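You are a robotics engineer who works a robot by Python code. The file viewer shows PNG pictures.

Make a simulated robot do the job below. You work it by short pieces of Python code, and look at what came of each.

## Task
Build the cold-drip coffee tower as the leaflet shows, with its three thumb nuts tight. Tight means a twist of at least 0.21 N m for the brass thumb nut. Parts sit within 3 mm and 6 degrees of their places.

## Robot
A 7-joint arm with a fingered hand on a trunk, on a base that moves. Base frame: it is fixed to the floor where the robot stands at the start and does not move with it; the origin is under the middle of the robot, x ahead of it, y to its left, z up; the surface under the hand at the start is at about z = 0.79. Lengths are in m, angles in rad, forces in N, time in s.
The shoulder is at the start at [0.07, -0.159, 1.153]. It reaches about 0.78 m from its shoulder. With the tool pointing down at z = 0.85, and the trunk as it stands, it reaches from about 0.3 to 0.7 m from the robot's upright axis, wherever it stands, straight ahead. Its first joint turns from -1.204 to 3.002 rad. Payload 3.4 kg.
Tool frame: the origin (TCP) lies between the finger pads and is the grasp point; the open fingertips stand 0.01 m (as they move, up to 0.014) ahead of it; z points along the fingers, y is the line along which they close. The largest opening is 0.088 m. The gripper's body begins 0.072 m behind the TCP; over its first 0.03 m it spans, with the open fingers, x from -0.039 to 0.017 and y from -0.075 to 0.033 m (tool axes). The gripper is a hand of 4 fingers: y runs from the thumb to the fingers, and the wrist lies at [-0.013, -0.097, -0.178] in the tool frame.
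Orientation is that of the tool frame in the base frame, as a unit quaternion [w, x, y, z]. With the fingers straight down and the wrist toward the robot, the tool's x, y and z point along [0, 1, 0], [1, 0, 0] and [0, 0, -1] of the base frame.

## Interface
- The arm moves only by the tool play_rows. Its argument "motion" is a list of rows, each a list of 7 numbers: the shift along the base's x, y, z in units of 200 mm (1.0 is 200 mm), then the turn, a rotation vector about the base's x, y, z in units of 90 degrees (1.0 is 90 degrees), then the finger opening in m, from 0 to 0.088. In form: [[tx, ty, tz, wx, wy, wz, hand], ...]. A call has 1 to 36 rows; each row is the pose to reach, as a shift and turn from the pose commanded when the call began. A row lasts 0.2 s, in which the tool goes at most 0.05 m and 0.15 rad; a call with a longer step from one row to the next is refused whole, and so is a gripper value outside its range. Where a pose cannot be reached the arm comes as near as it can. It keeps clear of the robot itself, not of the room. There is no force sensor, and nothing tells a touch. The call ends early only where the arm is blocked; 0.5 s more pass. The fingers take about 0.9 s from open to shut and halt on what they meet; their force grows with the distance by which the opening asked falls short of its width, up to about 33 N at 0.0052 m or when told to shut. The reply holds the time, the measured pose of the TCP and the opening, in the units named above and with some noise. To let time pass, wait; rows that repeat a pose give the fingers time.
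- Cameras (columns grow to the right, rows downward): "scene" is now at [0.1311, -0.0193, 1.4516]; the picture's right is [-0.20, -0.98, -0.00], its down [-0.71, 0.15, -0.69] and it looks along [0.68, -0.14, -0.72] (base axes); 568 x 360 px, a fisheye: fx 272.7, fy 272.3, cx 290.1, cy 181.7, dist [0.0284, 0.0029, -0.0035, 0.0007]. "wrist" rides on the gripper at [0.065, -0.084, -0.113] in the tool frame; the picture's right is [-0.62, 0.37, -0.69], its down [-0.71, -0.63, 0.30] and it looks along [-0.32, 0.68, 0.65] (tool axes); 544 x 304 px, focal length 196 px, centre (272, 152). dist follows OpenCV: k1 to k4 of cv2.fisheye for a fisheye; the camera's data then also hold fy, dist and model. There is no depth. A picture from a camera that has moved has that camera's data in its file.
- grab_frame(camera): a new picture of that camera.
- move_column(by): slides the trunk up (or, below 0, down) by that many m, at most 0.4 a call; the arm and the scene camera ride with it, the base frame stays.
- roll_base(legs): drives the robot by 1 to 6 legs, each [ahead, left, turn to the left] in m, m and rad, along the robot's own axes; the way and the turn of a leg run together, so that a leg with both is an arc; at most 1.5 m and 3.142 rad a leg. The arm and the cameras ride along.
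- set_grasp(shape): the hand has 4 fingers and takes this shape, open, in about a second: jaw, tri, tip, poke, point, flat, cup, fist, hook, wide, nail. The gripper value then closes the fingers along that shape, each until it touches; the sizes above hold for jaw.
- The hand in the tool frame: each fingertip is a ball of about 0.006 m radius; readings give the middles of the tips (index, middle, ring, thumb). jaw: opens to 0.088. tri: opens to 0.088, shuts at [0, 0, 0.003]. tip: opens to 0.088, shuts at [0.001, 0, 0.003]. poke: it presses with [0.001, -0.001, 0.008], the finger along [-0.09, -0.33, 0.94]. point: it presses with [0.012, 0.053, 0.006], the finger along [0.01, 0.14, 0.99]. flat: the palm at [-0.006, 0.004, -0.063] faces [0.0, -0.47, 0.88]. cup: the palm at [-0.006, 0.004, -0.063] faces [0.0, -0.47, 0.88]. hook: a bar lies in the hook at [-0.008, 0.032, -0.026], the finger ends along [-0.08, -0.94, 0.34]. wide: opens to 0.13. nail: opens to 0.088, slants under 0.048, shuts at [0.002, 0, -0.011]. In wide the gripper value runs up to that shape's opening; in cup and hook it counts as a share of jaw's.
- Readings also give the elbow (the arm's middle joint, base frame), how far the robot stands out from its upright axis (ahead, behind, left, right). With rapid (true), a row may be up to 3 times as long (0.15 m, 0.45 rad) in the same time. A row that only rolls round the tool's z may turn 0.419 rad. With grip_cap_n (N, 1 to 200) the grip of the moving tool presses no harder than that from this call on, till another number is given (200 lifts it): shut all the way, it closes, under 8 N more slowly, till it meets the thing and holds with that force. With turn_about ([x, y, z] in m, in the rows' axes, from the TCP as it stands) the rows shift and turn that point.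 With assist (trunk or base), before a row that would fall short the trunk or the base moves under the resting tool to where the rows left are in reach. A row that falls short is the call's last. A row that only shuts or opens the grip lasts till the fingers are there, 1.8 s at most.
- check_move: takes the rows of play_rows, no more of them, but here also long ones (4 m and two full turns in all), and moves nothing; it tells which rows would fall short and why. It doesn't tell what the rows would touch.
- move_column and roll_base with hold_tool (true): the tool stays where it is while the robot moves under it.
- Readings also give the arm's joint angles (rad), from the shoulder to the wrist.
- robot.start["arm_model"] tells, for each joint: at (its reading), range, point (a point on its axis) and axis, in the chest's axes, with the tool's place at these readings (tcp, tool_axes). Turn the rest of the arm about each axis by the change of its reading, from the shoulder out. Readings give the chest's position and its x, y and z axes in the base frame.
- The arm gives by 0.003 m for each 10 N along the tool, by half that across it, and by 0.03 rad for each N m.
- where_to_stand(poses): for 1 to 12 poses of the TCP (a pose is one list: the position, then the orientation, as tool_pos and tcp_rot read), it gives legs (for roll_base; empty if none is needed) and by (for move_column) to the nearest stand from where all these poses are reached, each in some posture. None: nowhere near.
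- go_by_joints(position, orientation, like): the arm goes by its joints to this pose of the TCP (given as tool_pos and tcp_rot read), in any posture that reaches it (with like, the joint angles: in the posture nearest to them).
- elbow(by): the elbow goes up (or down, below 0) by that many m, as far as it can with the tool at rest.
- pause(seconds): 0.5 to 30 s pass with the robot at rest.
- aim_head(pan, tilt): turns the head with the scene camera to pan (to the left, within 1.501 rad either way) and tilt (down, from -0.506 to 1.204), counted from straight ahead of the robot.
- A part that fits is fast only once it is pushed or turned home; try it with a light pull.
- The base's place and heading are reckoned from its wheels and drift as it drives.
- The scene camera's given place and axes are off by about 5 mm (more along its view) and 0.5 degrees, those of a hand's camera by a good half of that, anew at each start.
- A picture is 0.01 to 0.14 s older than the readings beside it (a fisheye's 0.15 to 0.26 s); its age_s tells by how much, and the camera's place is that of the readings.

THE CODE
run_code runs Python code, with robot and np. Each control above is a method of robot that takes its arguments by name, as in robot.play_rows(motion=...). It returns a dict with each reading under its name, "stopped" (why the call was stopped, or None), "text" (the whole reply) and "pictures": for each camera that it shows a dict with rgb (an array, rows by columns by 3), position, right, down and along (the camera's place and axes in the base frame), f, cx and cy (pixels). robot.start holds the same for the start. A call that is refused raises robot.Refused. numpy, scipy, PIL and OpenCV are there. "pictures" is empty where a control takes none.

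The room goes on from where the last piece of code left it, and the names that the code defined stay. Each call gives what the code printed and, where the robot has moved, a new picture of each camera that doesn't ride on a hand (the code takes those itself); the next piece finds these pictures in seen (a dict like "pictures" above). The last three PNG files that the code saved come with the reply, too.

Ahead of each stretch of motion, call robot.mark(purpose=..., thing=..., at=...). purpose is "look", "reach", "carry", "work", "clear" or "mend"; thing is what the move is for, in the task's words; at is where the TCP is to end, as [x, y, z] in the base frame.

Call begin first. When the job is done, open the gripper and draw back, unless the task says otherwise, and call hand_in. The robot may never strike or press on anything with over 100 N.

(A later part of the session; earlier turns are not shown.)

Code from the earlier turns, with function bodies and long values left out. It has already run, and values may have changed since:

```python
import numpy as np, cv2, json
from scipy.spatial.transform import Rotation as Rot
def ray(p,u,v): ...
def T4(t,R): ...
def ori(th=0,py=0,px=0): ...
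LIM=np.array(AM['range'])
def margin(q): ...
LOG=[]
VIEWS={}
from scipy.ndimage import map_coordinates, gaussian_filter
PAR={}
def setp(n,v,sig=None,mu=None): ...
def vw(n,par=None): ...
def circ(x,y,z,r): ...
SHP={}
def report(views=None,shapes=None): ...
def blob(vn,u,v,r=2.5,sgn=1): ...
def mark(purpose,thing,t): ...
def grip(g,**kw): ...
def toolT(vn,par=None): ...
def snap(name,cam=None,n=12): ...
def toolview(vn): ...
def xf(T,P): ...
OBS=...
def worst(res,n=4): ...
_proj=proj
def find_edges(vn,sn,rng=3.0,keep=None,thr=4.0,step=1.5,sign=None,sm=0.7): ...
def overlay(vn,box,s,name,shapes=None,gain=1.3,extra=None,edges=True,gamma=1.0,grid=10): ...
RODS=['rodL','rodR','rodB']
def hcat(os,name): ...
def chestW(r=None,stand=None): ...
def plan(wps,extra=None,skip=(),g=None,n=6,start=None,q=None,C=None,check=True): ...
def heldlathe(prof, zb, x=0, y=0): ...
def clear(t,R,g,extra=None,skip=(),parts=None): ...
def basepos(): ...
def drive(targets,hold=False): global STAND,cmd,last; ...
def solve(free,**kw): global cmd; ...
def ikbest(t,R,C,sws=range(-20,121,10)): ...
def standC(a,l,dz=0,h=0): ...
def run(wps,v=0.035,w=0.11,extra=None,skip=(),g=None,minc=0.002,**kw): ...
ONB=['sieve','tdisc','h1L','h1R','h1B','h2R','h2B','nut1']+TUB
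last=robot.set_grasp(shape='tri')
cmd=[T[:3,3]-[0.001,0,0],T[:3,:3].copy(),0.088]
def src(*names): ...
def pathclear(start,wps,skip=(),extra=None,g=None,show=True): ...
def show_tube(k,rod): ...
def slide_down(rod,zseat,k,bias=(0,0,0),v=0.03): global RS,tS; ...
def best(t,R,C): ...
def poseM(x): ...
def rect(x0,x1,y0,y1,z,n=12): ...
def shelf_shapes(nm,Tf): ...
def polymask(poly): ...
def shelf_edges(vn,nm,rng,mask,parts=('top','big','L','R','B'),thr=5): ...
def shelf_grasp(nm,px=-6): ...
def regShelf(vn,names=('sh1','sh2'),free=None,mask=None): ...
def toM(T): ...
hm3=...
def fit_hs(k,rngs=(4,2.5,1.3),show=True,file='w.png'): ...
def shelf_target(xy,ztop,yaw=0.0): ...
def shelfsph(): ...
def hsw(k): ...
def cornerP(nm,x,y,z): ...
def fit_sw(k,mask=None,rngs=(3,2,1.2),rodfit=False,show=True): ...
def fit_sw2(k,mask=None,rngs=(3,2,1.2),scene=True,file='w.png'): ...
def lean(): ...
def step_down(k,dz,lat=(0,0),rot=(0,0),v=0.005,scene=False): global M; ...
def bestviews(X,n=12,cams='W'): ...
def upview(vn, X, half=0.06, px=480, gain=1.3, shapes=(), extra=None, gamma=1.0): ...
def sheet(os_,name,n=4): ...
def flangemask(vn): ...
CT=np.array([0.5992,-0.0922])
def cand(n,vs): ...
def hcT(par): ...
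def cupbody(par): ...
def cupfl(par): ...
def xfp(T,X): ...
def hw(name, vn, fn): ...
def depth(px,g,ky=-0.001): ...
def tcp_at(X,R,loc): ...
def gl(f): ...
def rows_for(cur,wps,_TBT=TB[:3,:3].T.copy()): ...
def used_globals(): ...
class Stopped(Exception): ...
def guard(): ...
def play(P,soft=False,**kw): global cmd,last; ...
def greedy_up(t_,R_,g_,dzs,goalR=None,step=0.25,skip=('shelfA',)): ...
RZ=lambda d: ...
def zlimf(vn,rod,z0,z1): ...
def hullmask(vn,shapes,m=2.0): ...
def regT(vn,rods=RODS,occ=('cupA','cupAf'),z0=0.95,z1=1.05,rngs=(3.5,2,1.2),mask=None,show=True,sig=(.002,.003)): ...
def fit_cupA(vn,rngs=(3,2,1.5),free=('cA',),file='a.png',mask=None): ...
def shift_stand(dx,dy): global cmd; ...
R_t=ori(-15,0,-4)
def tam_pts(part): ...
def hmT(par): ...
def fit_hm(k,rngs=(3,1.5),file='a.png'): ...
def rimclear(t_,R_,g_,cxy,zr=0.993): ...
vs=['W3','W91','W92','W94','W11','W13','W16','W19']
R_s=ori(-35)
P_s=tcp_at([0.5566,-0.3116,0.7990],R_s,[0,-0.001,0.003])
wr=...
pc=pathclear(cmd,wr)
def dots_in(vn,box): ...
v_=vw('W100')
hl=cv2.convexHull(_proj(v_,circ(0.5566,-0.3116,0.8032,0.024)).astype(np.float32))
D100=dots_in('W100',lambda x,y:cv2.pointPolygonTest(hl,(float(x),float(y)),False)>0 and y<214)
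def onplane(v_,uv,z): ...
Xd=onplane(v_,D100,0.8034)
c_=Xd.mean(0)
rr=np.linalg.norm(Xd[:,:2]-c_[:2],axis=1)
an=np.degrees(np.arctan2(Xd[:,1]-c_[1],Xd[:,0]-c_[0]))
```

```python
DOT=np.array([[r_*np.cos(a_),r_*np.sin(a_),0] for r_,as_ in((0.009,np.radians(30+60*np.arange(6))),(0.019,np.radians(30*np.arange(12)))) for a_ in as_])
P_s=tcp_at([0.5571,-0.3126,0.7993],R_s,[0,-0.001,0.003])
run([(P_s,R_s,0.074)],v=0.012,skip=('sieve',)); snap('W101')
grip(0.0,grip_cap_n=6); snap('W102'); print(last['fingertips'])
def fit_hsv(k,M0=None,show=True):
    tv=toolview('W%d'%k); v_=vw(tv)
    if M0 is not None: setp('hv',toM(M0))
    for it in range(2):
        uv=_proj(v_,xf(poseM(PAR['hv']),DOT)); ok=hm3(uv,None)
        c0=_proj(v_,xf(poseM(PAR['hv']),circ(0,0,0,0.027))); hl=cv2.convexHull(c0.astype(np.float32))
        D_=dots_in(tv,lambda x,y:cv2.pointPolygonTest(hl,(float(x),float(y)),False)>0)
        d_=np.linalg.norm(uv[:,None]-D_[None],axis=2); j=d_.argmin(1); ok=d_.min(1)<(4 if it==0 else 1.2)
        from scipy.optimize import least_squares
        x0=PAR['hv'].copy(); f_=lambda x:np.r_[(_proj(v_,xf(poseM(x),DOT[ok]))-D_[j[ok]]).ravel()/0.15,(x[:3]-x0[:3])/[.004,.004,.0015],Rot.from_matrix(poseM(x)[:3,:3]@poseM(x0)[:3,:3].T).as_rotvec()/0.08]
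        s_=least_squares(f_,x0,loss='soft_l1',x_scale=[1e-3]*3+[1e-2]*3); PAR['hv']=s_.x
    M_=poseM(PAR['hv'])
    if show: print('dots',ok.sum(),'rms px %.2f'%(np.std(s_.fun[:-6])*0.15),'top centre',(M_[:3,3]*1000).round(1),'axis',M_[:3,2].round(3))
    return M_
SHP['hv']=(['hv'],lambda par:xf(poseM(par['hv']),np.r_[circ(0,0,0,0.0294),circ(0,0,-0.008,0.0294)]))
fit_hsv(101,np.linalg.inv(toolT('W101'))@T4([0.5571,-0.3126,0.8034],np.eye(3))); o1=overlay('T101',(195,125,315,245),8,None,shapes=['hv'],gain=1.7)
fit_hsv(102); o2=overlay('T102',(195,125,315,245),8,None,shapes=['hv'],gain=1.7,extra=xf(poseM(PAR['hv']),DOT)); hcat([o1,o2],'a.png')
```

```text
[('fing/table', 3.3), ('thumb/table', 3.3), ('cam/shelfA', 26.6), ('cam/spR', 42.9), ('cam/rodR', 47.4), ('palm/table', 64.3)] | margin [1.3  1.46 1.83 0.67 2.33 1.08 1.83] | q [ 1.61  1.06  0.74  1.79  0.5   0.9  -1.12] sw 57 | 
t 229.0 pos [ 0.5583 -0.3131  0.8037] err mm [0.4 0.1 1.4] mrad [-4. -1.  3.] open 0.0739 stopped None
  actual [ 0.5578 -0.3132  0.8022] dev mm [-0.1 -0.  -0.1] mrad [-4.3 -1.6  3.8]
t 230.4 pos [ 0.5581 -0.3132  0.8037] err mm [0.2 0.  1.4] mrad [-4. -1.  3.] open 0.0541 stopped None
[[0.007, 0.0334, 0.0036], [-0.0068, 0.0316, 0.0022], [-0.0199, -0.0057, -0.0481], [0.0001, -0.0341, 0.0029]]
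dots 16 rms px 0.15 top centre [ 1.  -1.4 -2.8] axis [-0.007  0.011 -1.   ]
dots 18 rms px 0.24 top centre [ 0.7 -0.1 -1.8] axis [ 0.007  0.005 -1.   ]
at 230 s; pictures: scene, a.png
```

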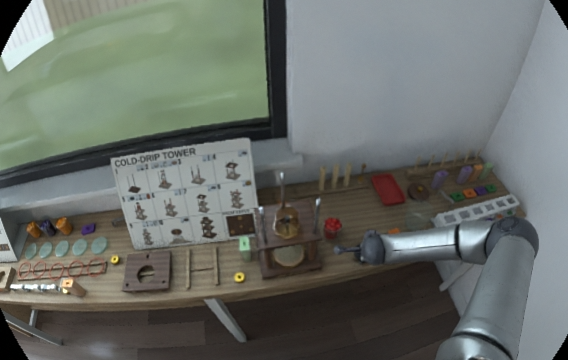

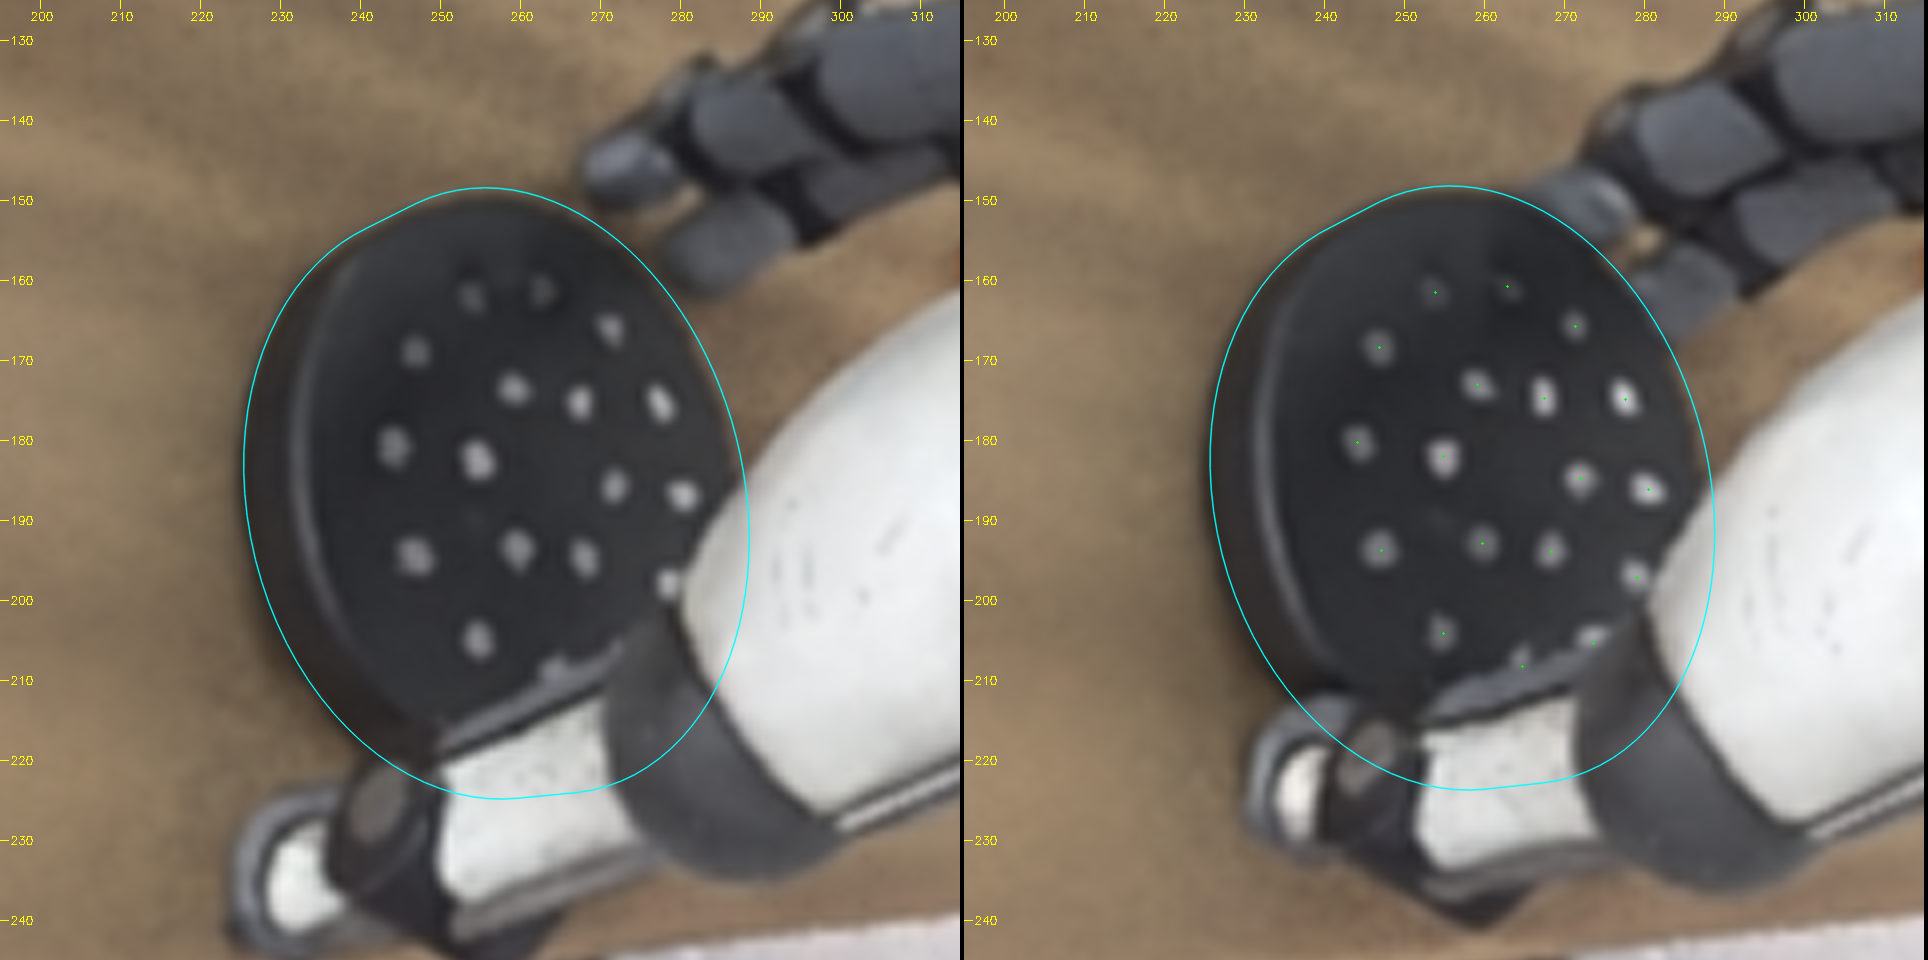

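```python
OBS.pop('sieve',None); 
if 'sieve' in ONB: ONB.remove('sieve')
if 'tdisc' in ONB: ONB.remove('tdisc')
svS=heldlathe([(0.024,0),(0.029,0.006)],0.012,0.001,0)
mark('carry','sieve',[CT[0],CT[1],1.0])
run([(cmd[0]+[0,0,0.025],R_s,0.0),(np.array([0.565,-0.305,0.90]),R_s,0.0)],v=0.025,extra=svS,g=0.055)
snap('W103'); print(last['fingertips']); M_=fit_hsv(103)
overlay('T103',(195,125,315,245),8,'a.png',shapes=['hv'],gain=1.7,extra=xf(poseM(PAR['hv']),DOT));
cupxy=CT+np.array([-0.0012,0.0013])
P_h=tcp_at([*cupxy,0.993+0.013+0.005],R_s,M_[:3,3]); print(P_h)
wr=[(np.array([0.585,-0.265,1.04]),R_s,0.0),(np.array([0.602,-0.18,1.108]),R_s,0.0),(np.array([0.600,-0.108,1.10]),R_s,0.0),(P_h+[0,0,0.045],R_s,0.0),(P_h,R_s,0.0)]
pc=pathclear(cmd,wr,extra=svS,g=0.055); plan(wr,svS,g=0.055)
```

```text
[('held/table', 3.7), ('fing/table', 8.7), ('thumb/table', 8.7), ('cam/shelfA', 27.1), ('cam/rodR', 36.9), ('cam/spR', 43.2)] | margin [1.07 1.37 1.81 0.53 2.14 0.95 1.62] | q [ 1.9   1.2   0.75  1.99  0.72  1.06 -1.38] sw 68 | 
t 231.9 pos [ 0.5636 -0.3073  0.9017] err mm [-1.4 -2.3  1.7] mrad [-4. -1.  3.] open 0.0538 stopped None
  actual [ 0.5634 -0.3071  0.9004] dev mm [-1.6 -2.1  0.4] mrad [-4.1 -1.   4.2]
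[[0.0083, 0.0319, 0.0039], [-0.0068, 0.0317, 0.0038], [-0.0211, -0.0042, -0.0551], [0.0001, -0.0341, 0.0029]]
dots 18 rms px 0.21 top centre [ 1.  -0.2 -2. ] axis [-0.023  0.009 -1.   ]
[ 0.59758971 -0.09183117  1.00896894]
[('cam/rodR', 36), ('cam/rodR', 34), ('cam/rodR', 31), ('cam/rodR', 27), ('cam/rodR', 28), ('cam/rodR', 34), ('cam/rodR', 44), ('cam/rodR', 57), ('cam/rodR', 71), ('held/rodR', 71), ('held/rodR', 61), ('thumb/rodR', 50), ('thumb/rodR', 40), ('thumb/rodR', 33), ('thumb/rodR', 29), ('held/rodR', 24), ('held/rodR', 22), ('held/rodR', 23), ('held/rodR', 28), ('held/rodB', 30), ('fing/rodB', 23), ('fing/rodB', 19), ('fing/rodB', 17), ('held/cupA', 15)]
[('held/cupA', 3.0), ('fing/cupA', 8.9), ('thumb/cupA', 9.8), ('fing/rodB', 16.9), ('held/rodR', 22.1), ('palm/rodR', 22.8)] | margin [0.76 0.97 1.44 0.46 1.52 0.51 1.42] | q [ 1.98  0.57  1.03  1.92  1.18  1.4  -1.13] sw 64 | every row is in reach
at 232 s; pictures: scene, a.png
```

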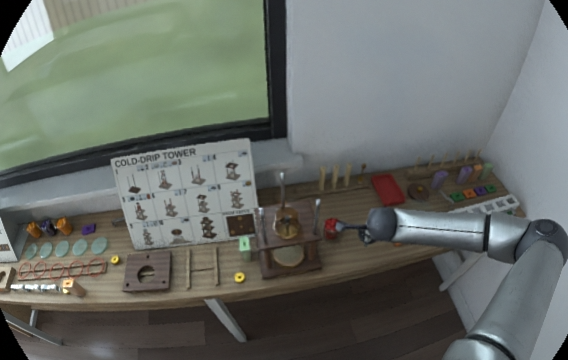

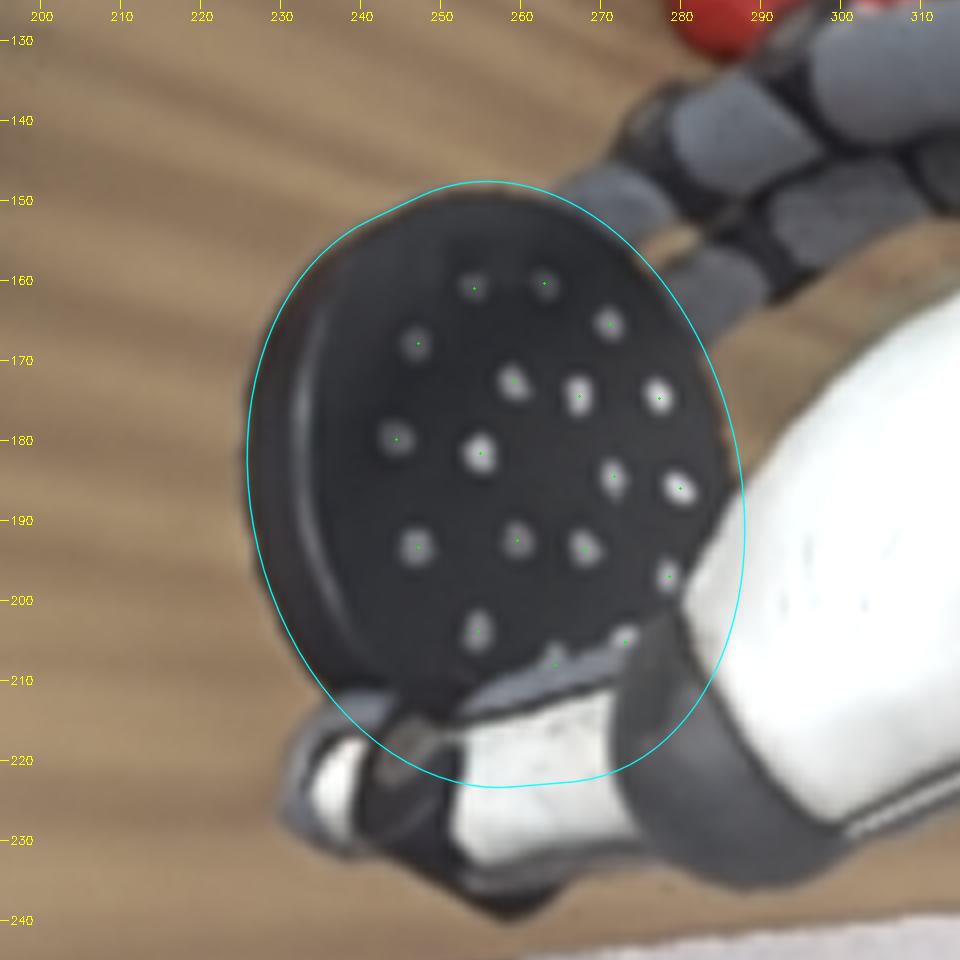

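```python
run(wr,v=0.032,extra=svS,g=0.055); snap('W104'); snap('S104')
M_=fit_hsv(104); hw('wv','W104',SHP['hv'][1])
regT('W104',occ=('cupA','cupAf','wv'))
print('sieve-cup',((xf(toolT('W104')@M_,[0,0,0])-np.r_[cupxy,0.993])*1000).round(1))
hcat([overlay('W104',(170,125,310,255),8,None,shapes=['cupA','cupAf','wv'],gain=1.6),overlay('S104',(262,190,312,250),16,None,shapes=['cupA','cupAf','wv'],gain=1.5)],'a.png')
```

```text
[('held/cupA', 3.0), ('fing/cupA', 8.9), ('thumb/cupA', 9.8), ('fing/rodB', 16.9), ('held/rodR', 22.1), ('palm/rodR', 22.8)] | margin [0.76 0.97 1.44 0.46 1.52 0.51 1.42] | q [ 1.98  0.57  1.03  1.92  1.18  1.4  -1.13] sw 64 | 
t 235.5 pos [ 0.5981 -0.093   1.0105] err mm [ 0.5 -1.1  1.5] mrad [-4. -1.  3.] open 0.0543 stopped None
  actual [ 0.5966 -0.0929  1.0097] dev mm [-1.  -1.1  0.8] mrad [-4.8 -1.1  4.1]
dots 17 rms px 0.25 top centre [ 0.8 -0.7 -2.3] axis [-0.023  0.006 -1.   ]
('W104', 'rodL') 96 mean -0.02 mad 0.16; ('W104', 'rodR') 37 mean -0.14 mad 0.34; ('W104', 'rodB') 108 mean -0.18 mad 0.28; ('W104', 'sw.box') 205 mean -0.01 mad 0.31; ('W104', 'sw.L') 23 mean 0.48 mad 0.48; ('W104', 'sw.R') 2 [0.9 0.9]; ('W104', 'sw.B') 12 mean 0.30 mad 0.30; 
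n [ 0.1 -0.  -0.   2.2  0.9  0.7] tool [ 0.597 -0.093  1.01 ] tool-cmd [-0.6 -1.2  1. ]
sieve-cup [-1.1 -1.1 19.3]
at 235 s; pictures: scene, a.png
```

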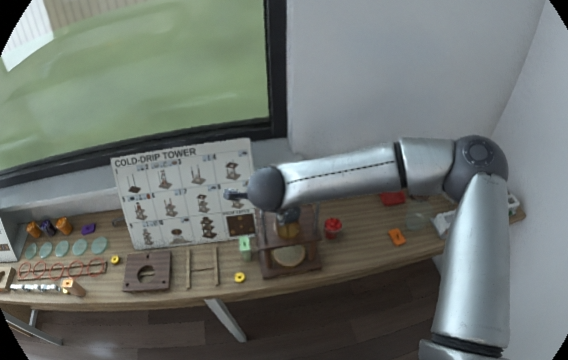

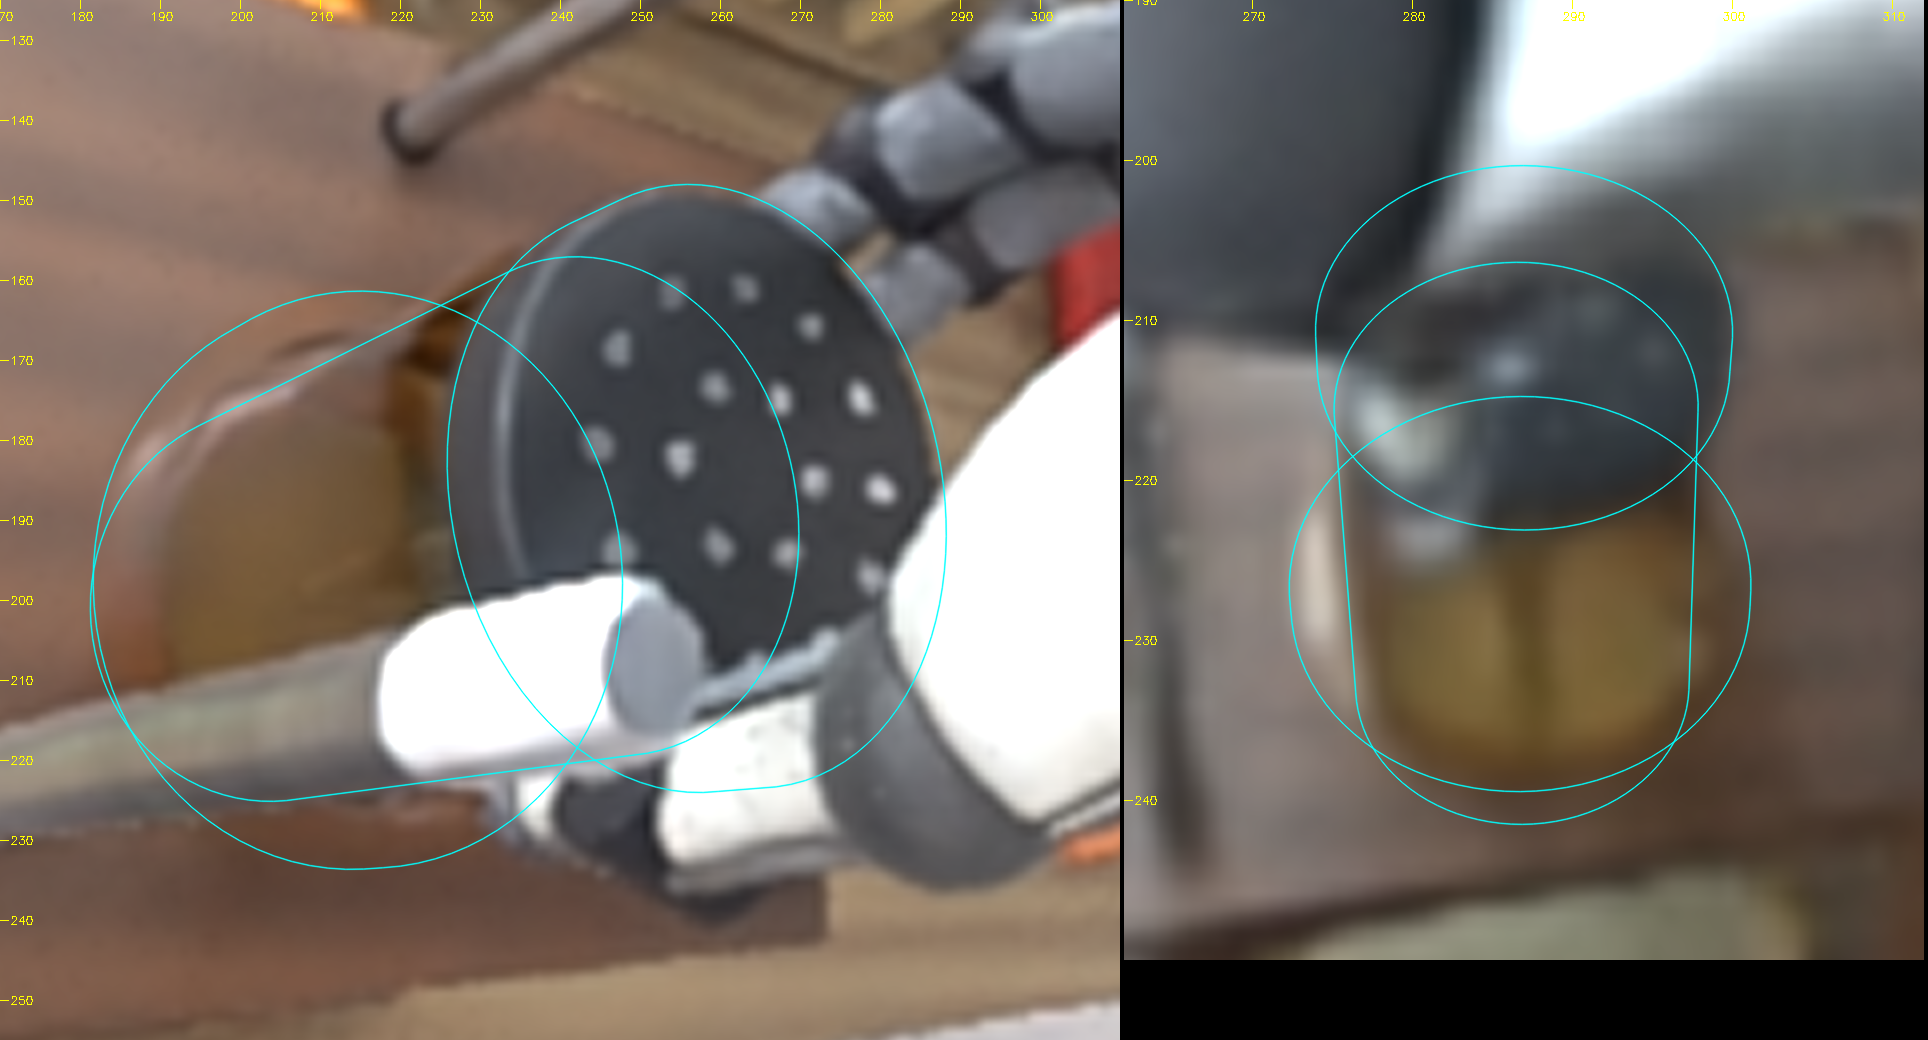

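```python
P_h=cmd[0]+[0.0013,0.0009,0]
run([(P_h+[0,0,-0.002],R_s,0.0),(P_h+[0,0,-0.0105],R_s,0.0)],v=0.004,g=0.055,skip=('cupA',)); snap('W105'); snap('S105')
M_=fit_hsv(105); hw('wv','W105',SHP['hv'][1])
regT('W105',occ=('cupA','cupAf','wv')); print(last['fingertips'])
print('sieve-CT',((xf(toolT('W105')@M_,[0,0,0])-np.r_[CT,0.993])*1000).round(1))
hcat([overlay('W105',(170,125,310,255),8,None,shapes=['cupA','cupAf','wv'],gain=1.6),overlay('S105',(262,190,312,250),16,None,shapes=['cupA','cupAf','wv'],gain=1.5)],'a.png')
```

```text
[('fing/rodB', 15.3), ('palm/rodR', 23.2), ('palm/rodL', 24.1), ('thumb/rodL', 25.7), ('palm/rodB', 26.8), ('wrist/rodL', 28.1)] | margin [0.98 0.95 1.55 0.6  1.68 0.62 1.87] | q [ 1.98  0.55  1.    1.91  1.17  1.38 -1.12] sw 63 | 
t 236.6 pos [ 0.5991 -0.0918  1.0013] err mm [ 0.2 -0.9  2.8] mrad [-5. -4.  3.] open 0.0543 stopped None
  actual [ 0.5978 -0.0916  1.0008] dev mm [-1.1 -0.7  2.3] mrad [-4.2 -3.5  4.7]
dots 13 rms px 0.14 top centre [ 0.2  0.3 -1.9] axis [-0.002  0.009 -1.   ]
('W105', 'rodL') 105 mean -0.08 mad 0.14; ('W105', 'rodR') 40 mean 0.04 mad 0.36; ('W105', 'rodB') 111 mean -0.10 mad 0.22; ('W105', 'sw.box') 203 mean -0.11 mad 0.36; ('W105', 'sw.L') 23 mean 0.50 mad 0.50; ('W105', 'sw.B') 15 mean 0.35 mad 0.35; 
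n [ 0.4 -0.1 -0.   1.6 -1.  -0.3] tool [ 0.5982 -0.0917  1.001 ] tool-cmd [-0.7 -0.8  2.5]
[[0.0071, 0.0319, 0.0027], [-0.0081, 0.0317, 0.0035], [-0.0211, -0.0042, -0.0551], [-0.0014, -0.034, 0.0021]]
sieve-CT [-0.7  0.5  9.9]
at 237 s; pictures: scene, a.png
```

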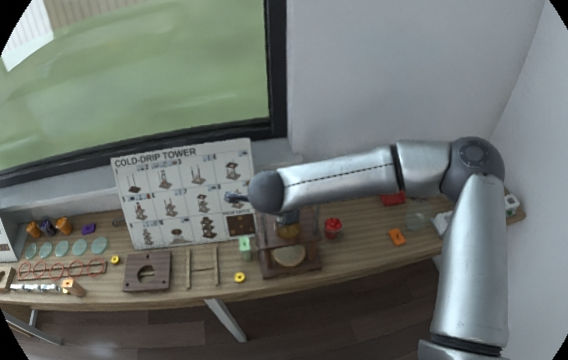

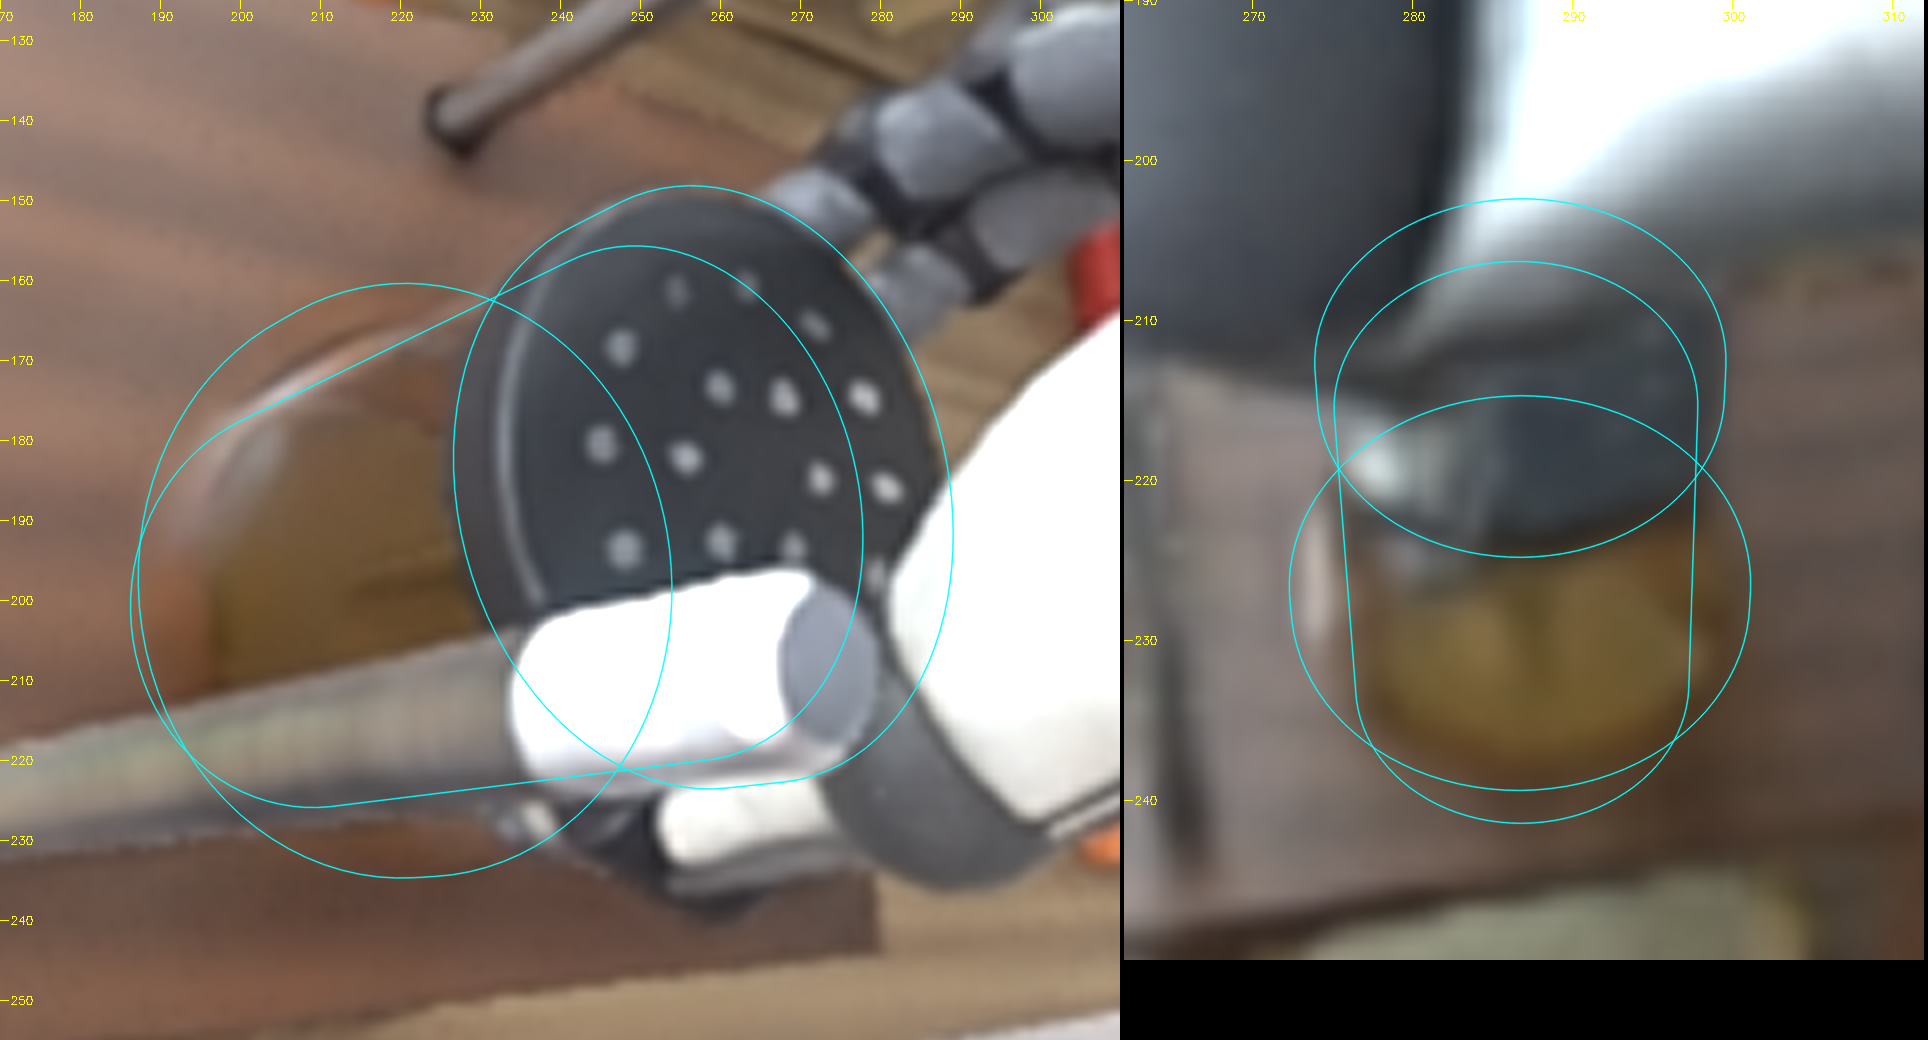

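```python
Mw=toolT('W105')@M_
OBS['cupA']=np.array([CT[0]-0.0007,CT[1]+0.0005,0.029,1.003])
mark('clear','sieve',[0.597,-0.1,1.09])
grip(0.070)
wr=[(cmd[0]+[-0.001,0,0.022],R_s,0.070),(np.array([0.594,-0.096,1.075]),ori(-28),0.06)]
pathclear(cmd,wr); run(wr,v=0.03); snap('W106'); snap('S106')
SHP['svA']=(['svA'],lambda par:xf(poseM(par['svA']),np.r_[circ(0,0,0,0.029),circ(0,0,-0.009,0.029)])); setp('svA',toM(Mw))
regT('W106',occ=('cupA','cupAf','svA'))
M2=toolT('W106')@fit_hsv(106,np.linalg.inv(toolT('W106'))@Mw); PAR['svA']=toM(M2); print('sieve-CT',((M2[:3,3]-np.r_[CT,0.993])*1000).round(1),M2[:3,2].round(3))
overlay('W106',(130,140,270,270),9,'a.png',shapes=['cupAf','svA'],gain=1.6,extra=xf(M2,DOT));
```

```text
t 237.9 pos [ 0.5984 -0.0909  0.9987] err mm [-0.5  0.1  0.2] mrad [-4. -1.  3.] open 0.0709 stopped None
[('thumb/cupA', 5), ('thumb/cupA', 7), ('fing/cupA', 10), ('fing/cupA', 14), ('fing/rodB', 16), ('fing/rodB', 16), ('fing/rodB', 16), ('fing/rodB', 16), ('fing/rodB', 17), ('fing/rodB', 18), ('fing/rodB', 19), ('fing/rodB', 21), ('fing/rodB', 23)]
[('thumb/cupA', 5.0), ('fing/cupA', 6.2), ('fing/rodB', 14.8), ('thumb/rodL', 23.1), ('palm/rodR', 23.5), ('palm/rodB', 27.0)] | margin [0.83 0.95 1.49 0.55 1.57 0.59 1.65] | q [ 2.14  0.65  1.08  1.96  1.29  1.4  -1.35] sw 65 | 
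t 239.3 pos [ 0.5949 -0.096   1.0766] err mm [ 0.9 -0.   1.6] mrad [-2. -1. -1.] open 0.0582 stopped None
  actual [ 0.5944 -0.0965  1.0751] dev mm [ 0.4 -0.5  0.1] mrad [-1.  -1.8 -0.5]
('W106', 'rodL') 44 mean -0.23 mad 0.35; ('W106', 'rodR') 44 mean -0.20 mad 0.61; ('W106', 'rodB') 68 mean -0.09 mad 0.21; ('W106', 'sw.box') 212 mean -0.21 mad 0.31; ('W106', 'sw.L') 18 mean 0.55 mad 0.55; ('W106', 'sw.R') 11 mean 0.26 mad 0.26; ('W106', 'sw.B') 10 mean 0.36 mad 0.36; 
n [ 1.   0.   0.6 -1.3 -4.1 -1. ] tool [ 0.5945 -0.0972  1.075 ] tool-cmd [ 0.5 -1.2 -0. ]
dots 18 rms px 0.14 top centre [ 6.8  1.2 71.8] axis [-0.005 -0.    -1.   ]
sieve-CT [-0.6  0.6 10.2] [-0.001 -0.006  1.   ]
at 239 s; pictures: scene, a.png
```

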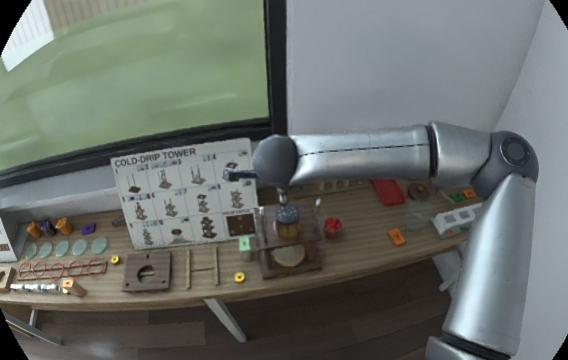

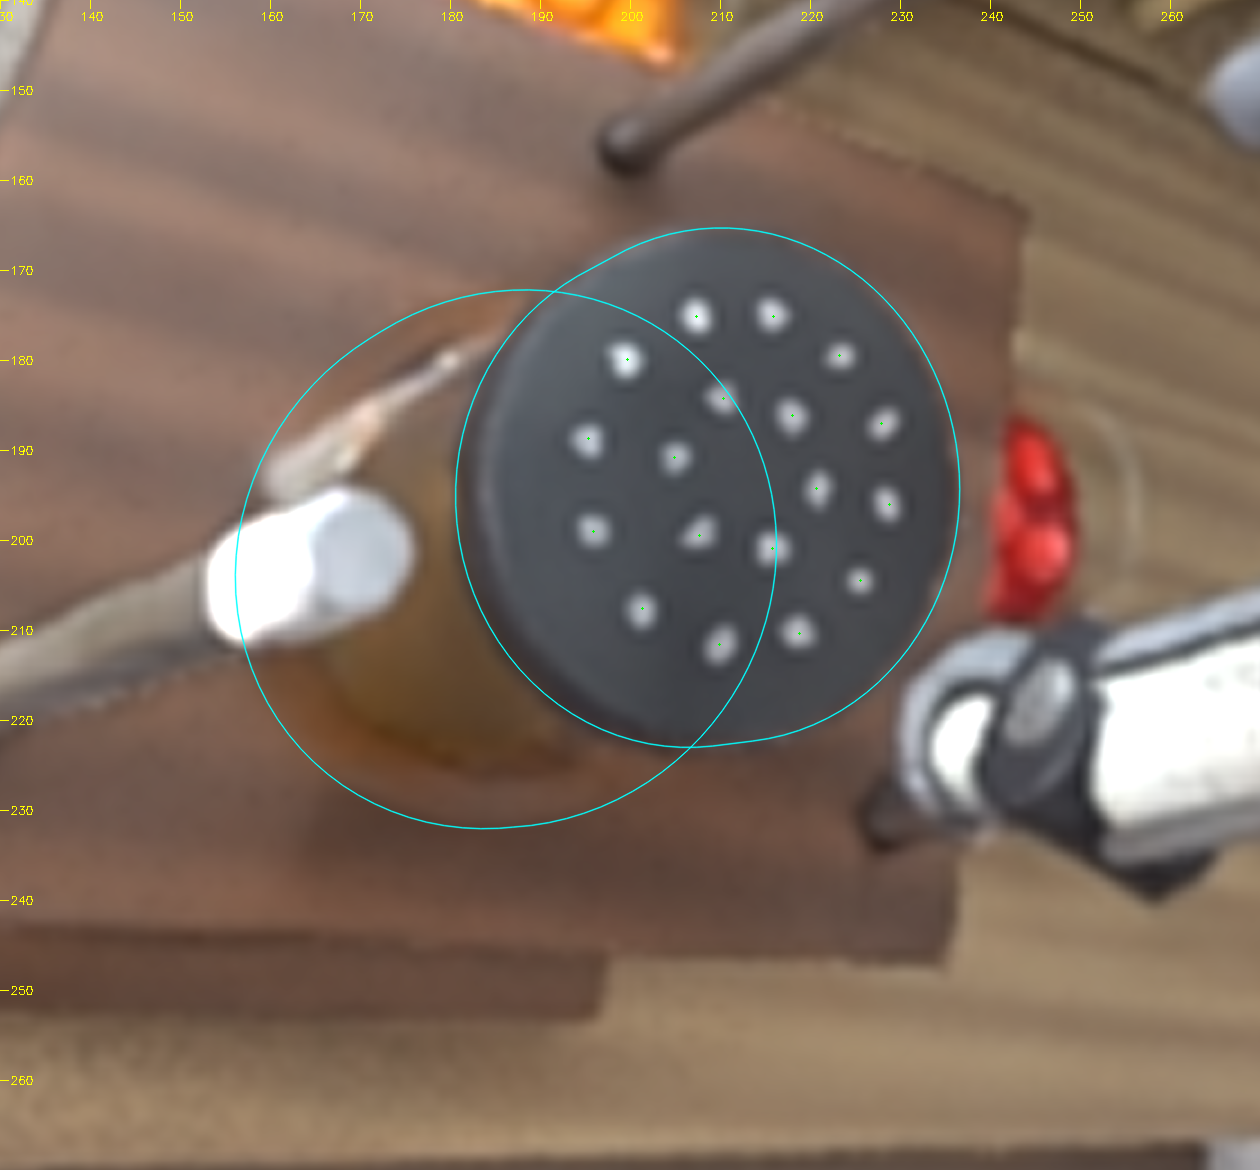

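```python
print(OBS['wall'],OBS['sill'],OBS['valve'],LIM.round(2).tolist())
HL=0.0999
ltS=np.array([[0,0,s_,0.0087] for s_ in np.linspace(0.003,0.087,10)])
for yaw,px in((-35,0),(-45,0),(-55,0),(-45,-5)):
    R_=ori(yaw,0,px); print('yaw',yaw,px)
    for ti in(5,4,3):
        P_=tcp_at([*PAR['tube%d'%ti][:2],0.8976-0.007],R_,[0,0,0.003])
        sk=tuple('tube%d'%j for j in range(ti,6))
        print('  tube',ti,worst(clear(P_,R_,0.030,skip=sk),3),best(P_,R_,chestW()))
    for rd in RODS:
        print('  ',rd,best(np.r_[PAR[rd][:2],1.175],R_,chestW()),best(np.r_[PAR[rd][:2],1.037],R_,chestW())[1],worst(clear(np.r_[PAR[rd][:2],1.037],R_,0.028),3))
```

```text
(0.88, 1.5, -2, 2, 0, 3) (0.847, 1.0, -0.19, 1.5, 0.9, 0.93) (0.833, -0.4, 0.008, 0.89) [[-1.15, 2.97], [-0.4, 2.57], [-2.57, 2.57], [0.03, 2.51], [-2.86, 2.86], [-2.01, 2.01], [-3.0, 3.0]]
yaw -35 0
  tube 5 [('fing/wall', 6.9), ('palm/wall', 19.7), ('fing/valve', 22.3)] None
  tube 4 [('fing/wall', 6.2), ('palm/wall', 19.0), ('thumb/tube3', 22.1)] None
  tube 3 [('fing/wall', 6.0), ('palm/wall', 18.8), ('thumb/wall', 46.8)] None
   rodL (50, 0.51, [2.42, 0.38, 1.09, 1.8, -1.46, -1.5, 1.85]) 0.58 [('thumb/rodL', 8.4), ('fing/rodL', 10.0), ('palm/rodL', 20.5)]
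   rodR (60, 0.44, [2.52, 0.74, 0.94, 1.97, 1.56, 1.46, -1.48]) 0.41 [('thumb/rodR', 8.4), ('fing/rodR', 10.0), ('palm/rodR', 20.5)]
   rodB (50, 0.61, [2.35, 0.38, 0.93, 1.5, 1.66, 1.35, -1.59]) 0.79 [('thumb/rodB', 8.4), ('fing/rodB', 10.0), ('palm/rodB', 20.5)]
yaw -45 0
  tube 5 [('fing/wall', 10.2), ('thumb/tube4', 18.6), ('fing/valve', 18.8)] None
  tube 4 [('fing/wall', 9.5), ('thumb/tube3', 18.5), ('palm/wall', 20.8)] None
  tube 3 [('fing/wall', 9.3), ('palm/wall', 20.6), ('thumb/wall', 44.3)] None
   rodL (40, 0.46, [2.51, 0.25, 0.96, 1.73, 1.84, 1.48, -1.19]) 0.59 [('thumb/rodL', 8.4), ('fing/rodL', 10.0), ('palm/rodL', 20.5)]
   rodR (60, 0.43, [2.47, 0.7, 0.99, 1.92, 1.58, 1.58, -1.33]) 0.46 [('thumb/rodR', 8.4), ('fing/rodR', 10.0), ('palm/rodR', 20.5)]
   rodB (40, 0.56, [2.41, 0.26, 0.8, 1.43, 1.8, 1.36, -1.47]) 0.71 [('thumb/rodB', 8.4), ('fing/rodB', 10.0), ('palm/rodB', 20.5)]
yaw -55 0
  tube 5 [('fing/wall', 14.4), ('thumb/tube4', 15.2), ('fing/valve', 16.0)] None
  tube 4 [('fing/wall', 13.7), ('thumb/tube3', 15.1), ('palm/wall', 22.9)] None
  tube 3 [('fing/wall', 13.5), ('palm/wall', 22.8), ('cam/wall', 25.8)] None
   rodL (40, 0.43, [2.47, 0.21, 0.97, 1.65, 1.88, 1.58, -1.07]) 0.55 [('thumb/rodL', 8.4), ('fing/rodL', 10.0), ('palm/rodL', 20.5)]
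   rodR (50, 0.41, [2.56, 0.56, 0.85, 1.86, 1.71, 1.55, -1.2]) 0.52 [('thumb/rodR', 8.4), ('fing/rodR', 10.0), ('palm/rodR', 20.5)]
   rodB (40, 0.53, [2.37, 0.21, 0.82, 1.34, 1.82, 1.48, -1.36]) 0.61 [('thumb/rodB', 8.4), ('fing/rodB', 10.0), ('palm/rodB', 20.5)]
yaw -45 -5
  tube 5 [('fing/wall', 12.0), ('thumb/tube4', 18.3), ('fing/valve', 19.7)] None
  tube 4 [('fing/wall', 11.3), ('thumb/tube3', 18.1), ('palm/wall', 25.1)] None
  tube 3 [('fing/wall', 11.1), ('palm/wall', 24.9), ('thumb/sill', 45.6)] None
   rodL (40, 0.47, [2.5, 0.24, 0.98, 1.77, 1.75, 1.52, -1.13]) 0.56 [('thumb/rodL', 8.7), ('fing/rodL', 10.2), ('palm/rodL', 19.9)]
   rodR (60, 0.39, [2.45, 0.69, 1.01, 1.97, 1.49, 1.62, -1.28]) 0.42 [('thumb/rodR', 8.7), ('fing/rodR', 10.2), ('palm/rodR', 19.9)]
   rodB (40, 0.56, [2.41, 0.25, 0.81, 1.48, 1.7, 1.38, -1.4]) 0.66 [('thumb/rodB', 8.7), ('fing/rodB', 10.2), ('palm/rodB', 19.9)]
at 239 s; pictures: none, as the robot has not moved
```

```python
print(basepos(),chestW()[:3,3], robot.start['text'][:0]); print([ (round(r_['time']),r_['stands out']) for r_,c_ in LOG[::12]])
R_l=ori(-45,0,-3)
tg={'t%d'%ti:tcp_at([*PAR['tube%d'%ti][:2],0.8906],R_l,[0,0,0.003]) for ti in(3,5)}
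tg.update({rd+'^':np.r_[PAR[rd][:2],1.18] for rd in RODS}); tg['R_']=np.r_[PAR['rodR'][:2],1.037]
def bm(t_,R_,C_):
    o_=ikbest(np.array(t_,float),R_,C_,sws=range(30,81,25)); return round(max(margin(q_) for s_,q_ in o_),2) if o_ else None
for a_ in(0.12,0.15,0.18):
    for l_ in(0.0,-0.08,-0.16):
        for dz in (0.05,0.0):
            C_=standC(a_,l_,dz); print(a_,l_,dz,{k_:bm(t_,R_l,C_) for k_,t_ in tg.items()})
```

```text
(array([ 0.08587878, -0.00105843]), np.float64(-0.00012023680757596651)) [ 0.08450104 -0.00542671  1.2053    ] 
[(9, [0.573, 0.242, 0.254, 0.478]), (26, [0.554, 0.242, 0.254, 0.257]), (48, [0.56, 0.242, 0.254, 0.257]), (74, [0.558, 0.241, 0.25, 0.584]), (101, [0.587, 0.239, 0.248, 0.363]), (124, [0.736, 0.239, 0.248, 0.256]), (148, [0.519, 0.244, 0.259, 0.249]), (167, [0.519, 0.244, 0.259, 0.44]), (186, [0.72, 0.244, 0.259, 0.411]), (206, [0.566, 0.244, 0.259, 0.374]), (228, [0.523, 0.245, 0.259, 0.475])]
0.12 0.0 0.05 {'t3': 0.17, 't5': None, 'rodL^': 0.28, 'rodR^': 0.33, 'rodB^': 0.44, 'R_': 0.29}
0.12 0.0 0.0 {'t3': 0.53, 't5': None, 'rodL^': 0.22, 'rodR^': 0.27, 'rodB^': 0.37, 'R_': 0.31}
0.12 -0.08 0.05 {'t3': None, 't5': 0.17, 'rodL^': 0.4, 'rodR^': 0.32, 'rodB^': 0.46, 'R_': 0.4}
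0.12 -0.08 0.0 {'t3': 0.51, 't5': 0.53, 'rodL^': 0.35, 'rodR^': 0.25, 'rodB^': 0.43, 'R_': 0.42}
0.12 -0.16 0.05 {'t3': None, 't5': 0.22, 'rodL^': 0.18, 'rodR^': 0.34, 'rodB^': 0.27, 'R_': 0.41}
0.12 -0.16 0.0 {'t3': None, 't5': 0.54, 'rodL^': 0.18, 'rodR^': 0.29, 'rodB^': 0.23, 'R_': 0.45}
0.15 0.0 0.05 {'t3': 0.8, 't5': 0.64, 'rodL^': 0.23, 'rodR^': 0.27, 'rodB^': 0.41, 'R_': 0.17}
0.15 0.0 0.0 {'t3': 0.85, 't5': 0.78, 'rodL^': 0.18, 'rodR^': 0.21, 'rodB^': 0.34, 'R_': 0.19}
0.15 -0.08 0.05 {'t3': 0.72, 't5': 0.8, 'rodL^': 0.36, 'rodR^': 0.28, 'rodB^': 0.41, 'R_': 0.29}
0.15 -0.08 0.0 {'t3': 0.76, 't5': 0.87, 'rodL^': 0.31, 'rodR^': 0.21, 'rodB^': 0.37, 'R_': 0.31}
0.15 -0.16 0.05 {'t3': 0.5, 't5': 0.76, 'rodL^': 0.2, 'rodR^': 0.3, 'rodB^': 0.29, 'R_': 0.4}
0.15 -0.16 0.0 {'t3': 0.56, 't5': 0.77, 'rodL^': 0.21, 'rodR^': 0.25, 'rodB^': 0.29, 'R_': 0.44}
0.18 0.0 0.05 {'t3': 0.92, 't5': 0.96, 'rodL^': 0.2, 'rodR^': 0.21, 'rodB^': 0.38, 'R_': 0.06}
0.18 0.0 0.0 {'t3': 0.95, 't5': 1.05, 'rodL^': 0.14, 'rodR^': 0.15, 'rodB^': 0.31, 'R_': 0.08}
0.18 -0.08 0.05 {'t3': 0.76, 't5': 0.94, 'rodL^': 0.33, 'rodR^': 0.24, 'rodB^': 0.36, 'R_': 0.19}
0.18 -0.08 0.0 {'t3': 0.79, 't5': 0.97, 'rodL^': 0.28, 'rodR^': 0.16, 'rodB^': 0.31, 'R_': 0.21}
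0.18 -0.16 0.05 {'t3': 0.64, 't5': 0.78, 'rodL^': 0.22, 'rodR^': 0.27, 'rodB^': 0.33, 'R_': 0.39}
0.18 -0.16 0.0 {'t3': 0.62, 't5': 0.82, 'rodL^': 0.24, 'rodR^': 0.22, 'rodB^': 0.33, 'R_': 0.41}
at 239 s; pictures: none, as the robot has not moved
```

```python
R_l=ori(-45,0,-3)
mark('reach','light spacer',tg['t5'])
run([(np.array([0.597,-0.102,1.105]),ori(-33,0,-1),0.05),(np.array([0.612,-0.125,1.118]),ori(-38,0,-2),0.04)])
drive([(0.145,-0.08,0.0)])
snap('S107'); snap('W107')
print(ONB)
overlay('S107',(150,120,420,320),6,'a.png',shapes=['rodL','rodR','rodB','sw.top','svA','tube3','tube4','tube5'],extra=[PAR[k_][:3] for k_ in('h2R','h2B','nut1')]);
```

```text
[('fing/rodB', 24.4), ('thumb/rodL', 37.1), ('fing/rodR', 41.5), ('thumb/rodR', 55.3), ('palm/rodR', 67.9), ('fing/cupA', 68.1)] | margin [0.77 1.04 1.45 0.55 1.51 0.49 1.65] | q [ 2.19  0.65  1.1   1.85  1.35  1.51 -1.34] sw 65 | 
t 240.5 pos [ 0.6116 -0.1241  1.1195] err mm [-0.4  0.9  1.5] mrad [-3.  0.  2.] open 0.0402 stopped None
  actual [ 0.6103 -0.1248  1.1177] dev mm [-1.7  0.2 -0.3] mrad [-3.5  0.3  2.8]
t 242.2 stopped None base (array([ 0.14489327, -0.08385233]), np.float64(0.009879763192424042)) tool [ 0.6713 -0.2024  1.1181]
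['h2R', 'h2B', 'nut1', 'tube3', 'tube4', 'tube5']
at 242 s; pictures: scene, a.png
```

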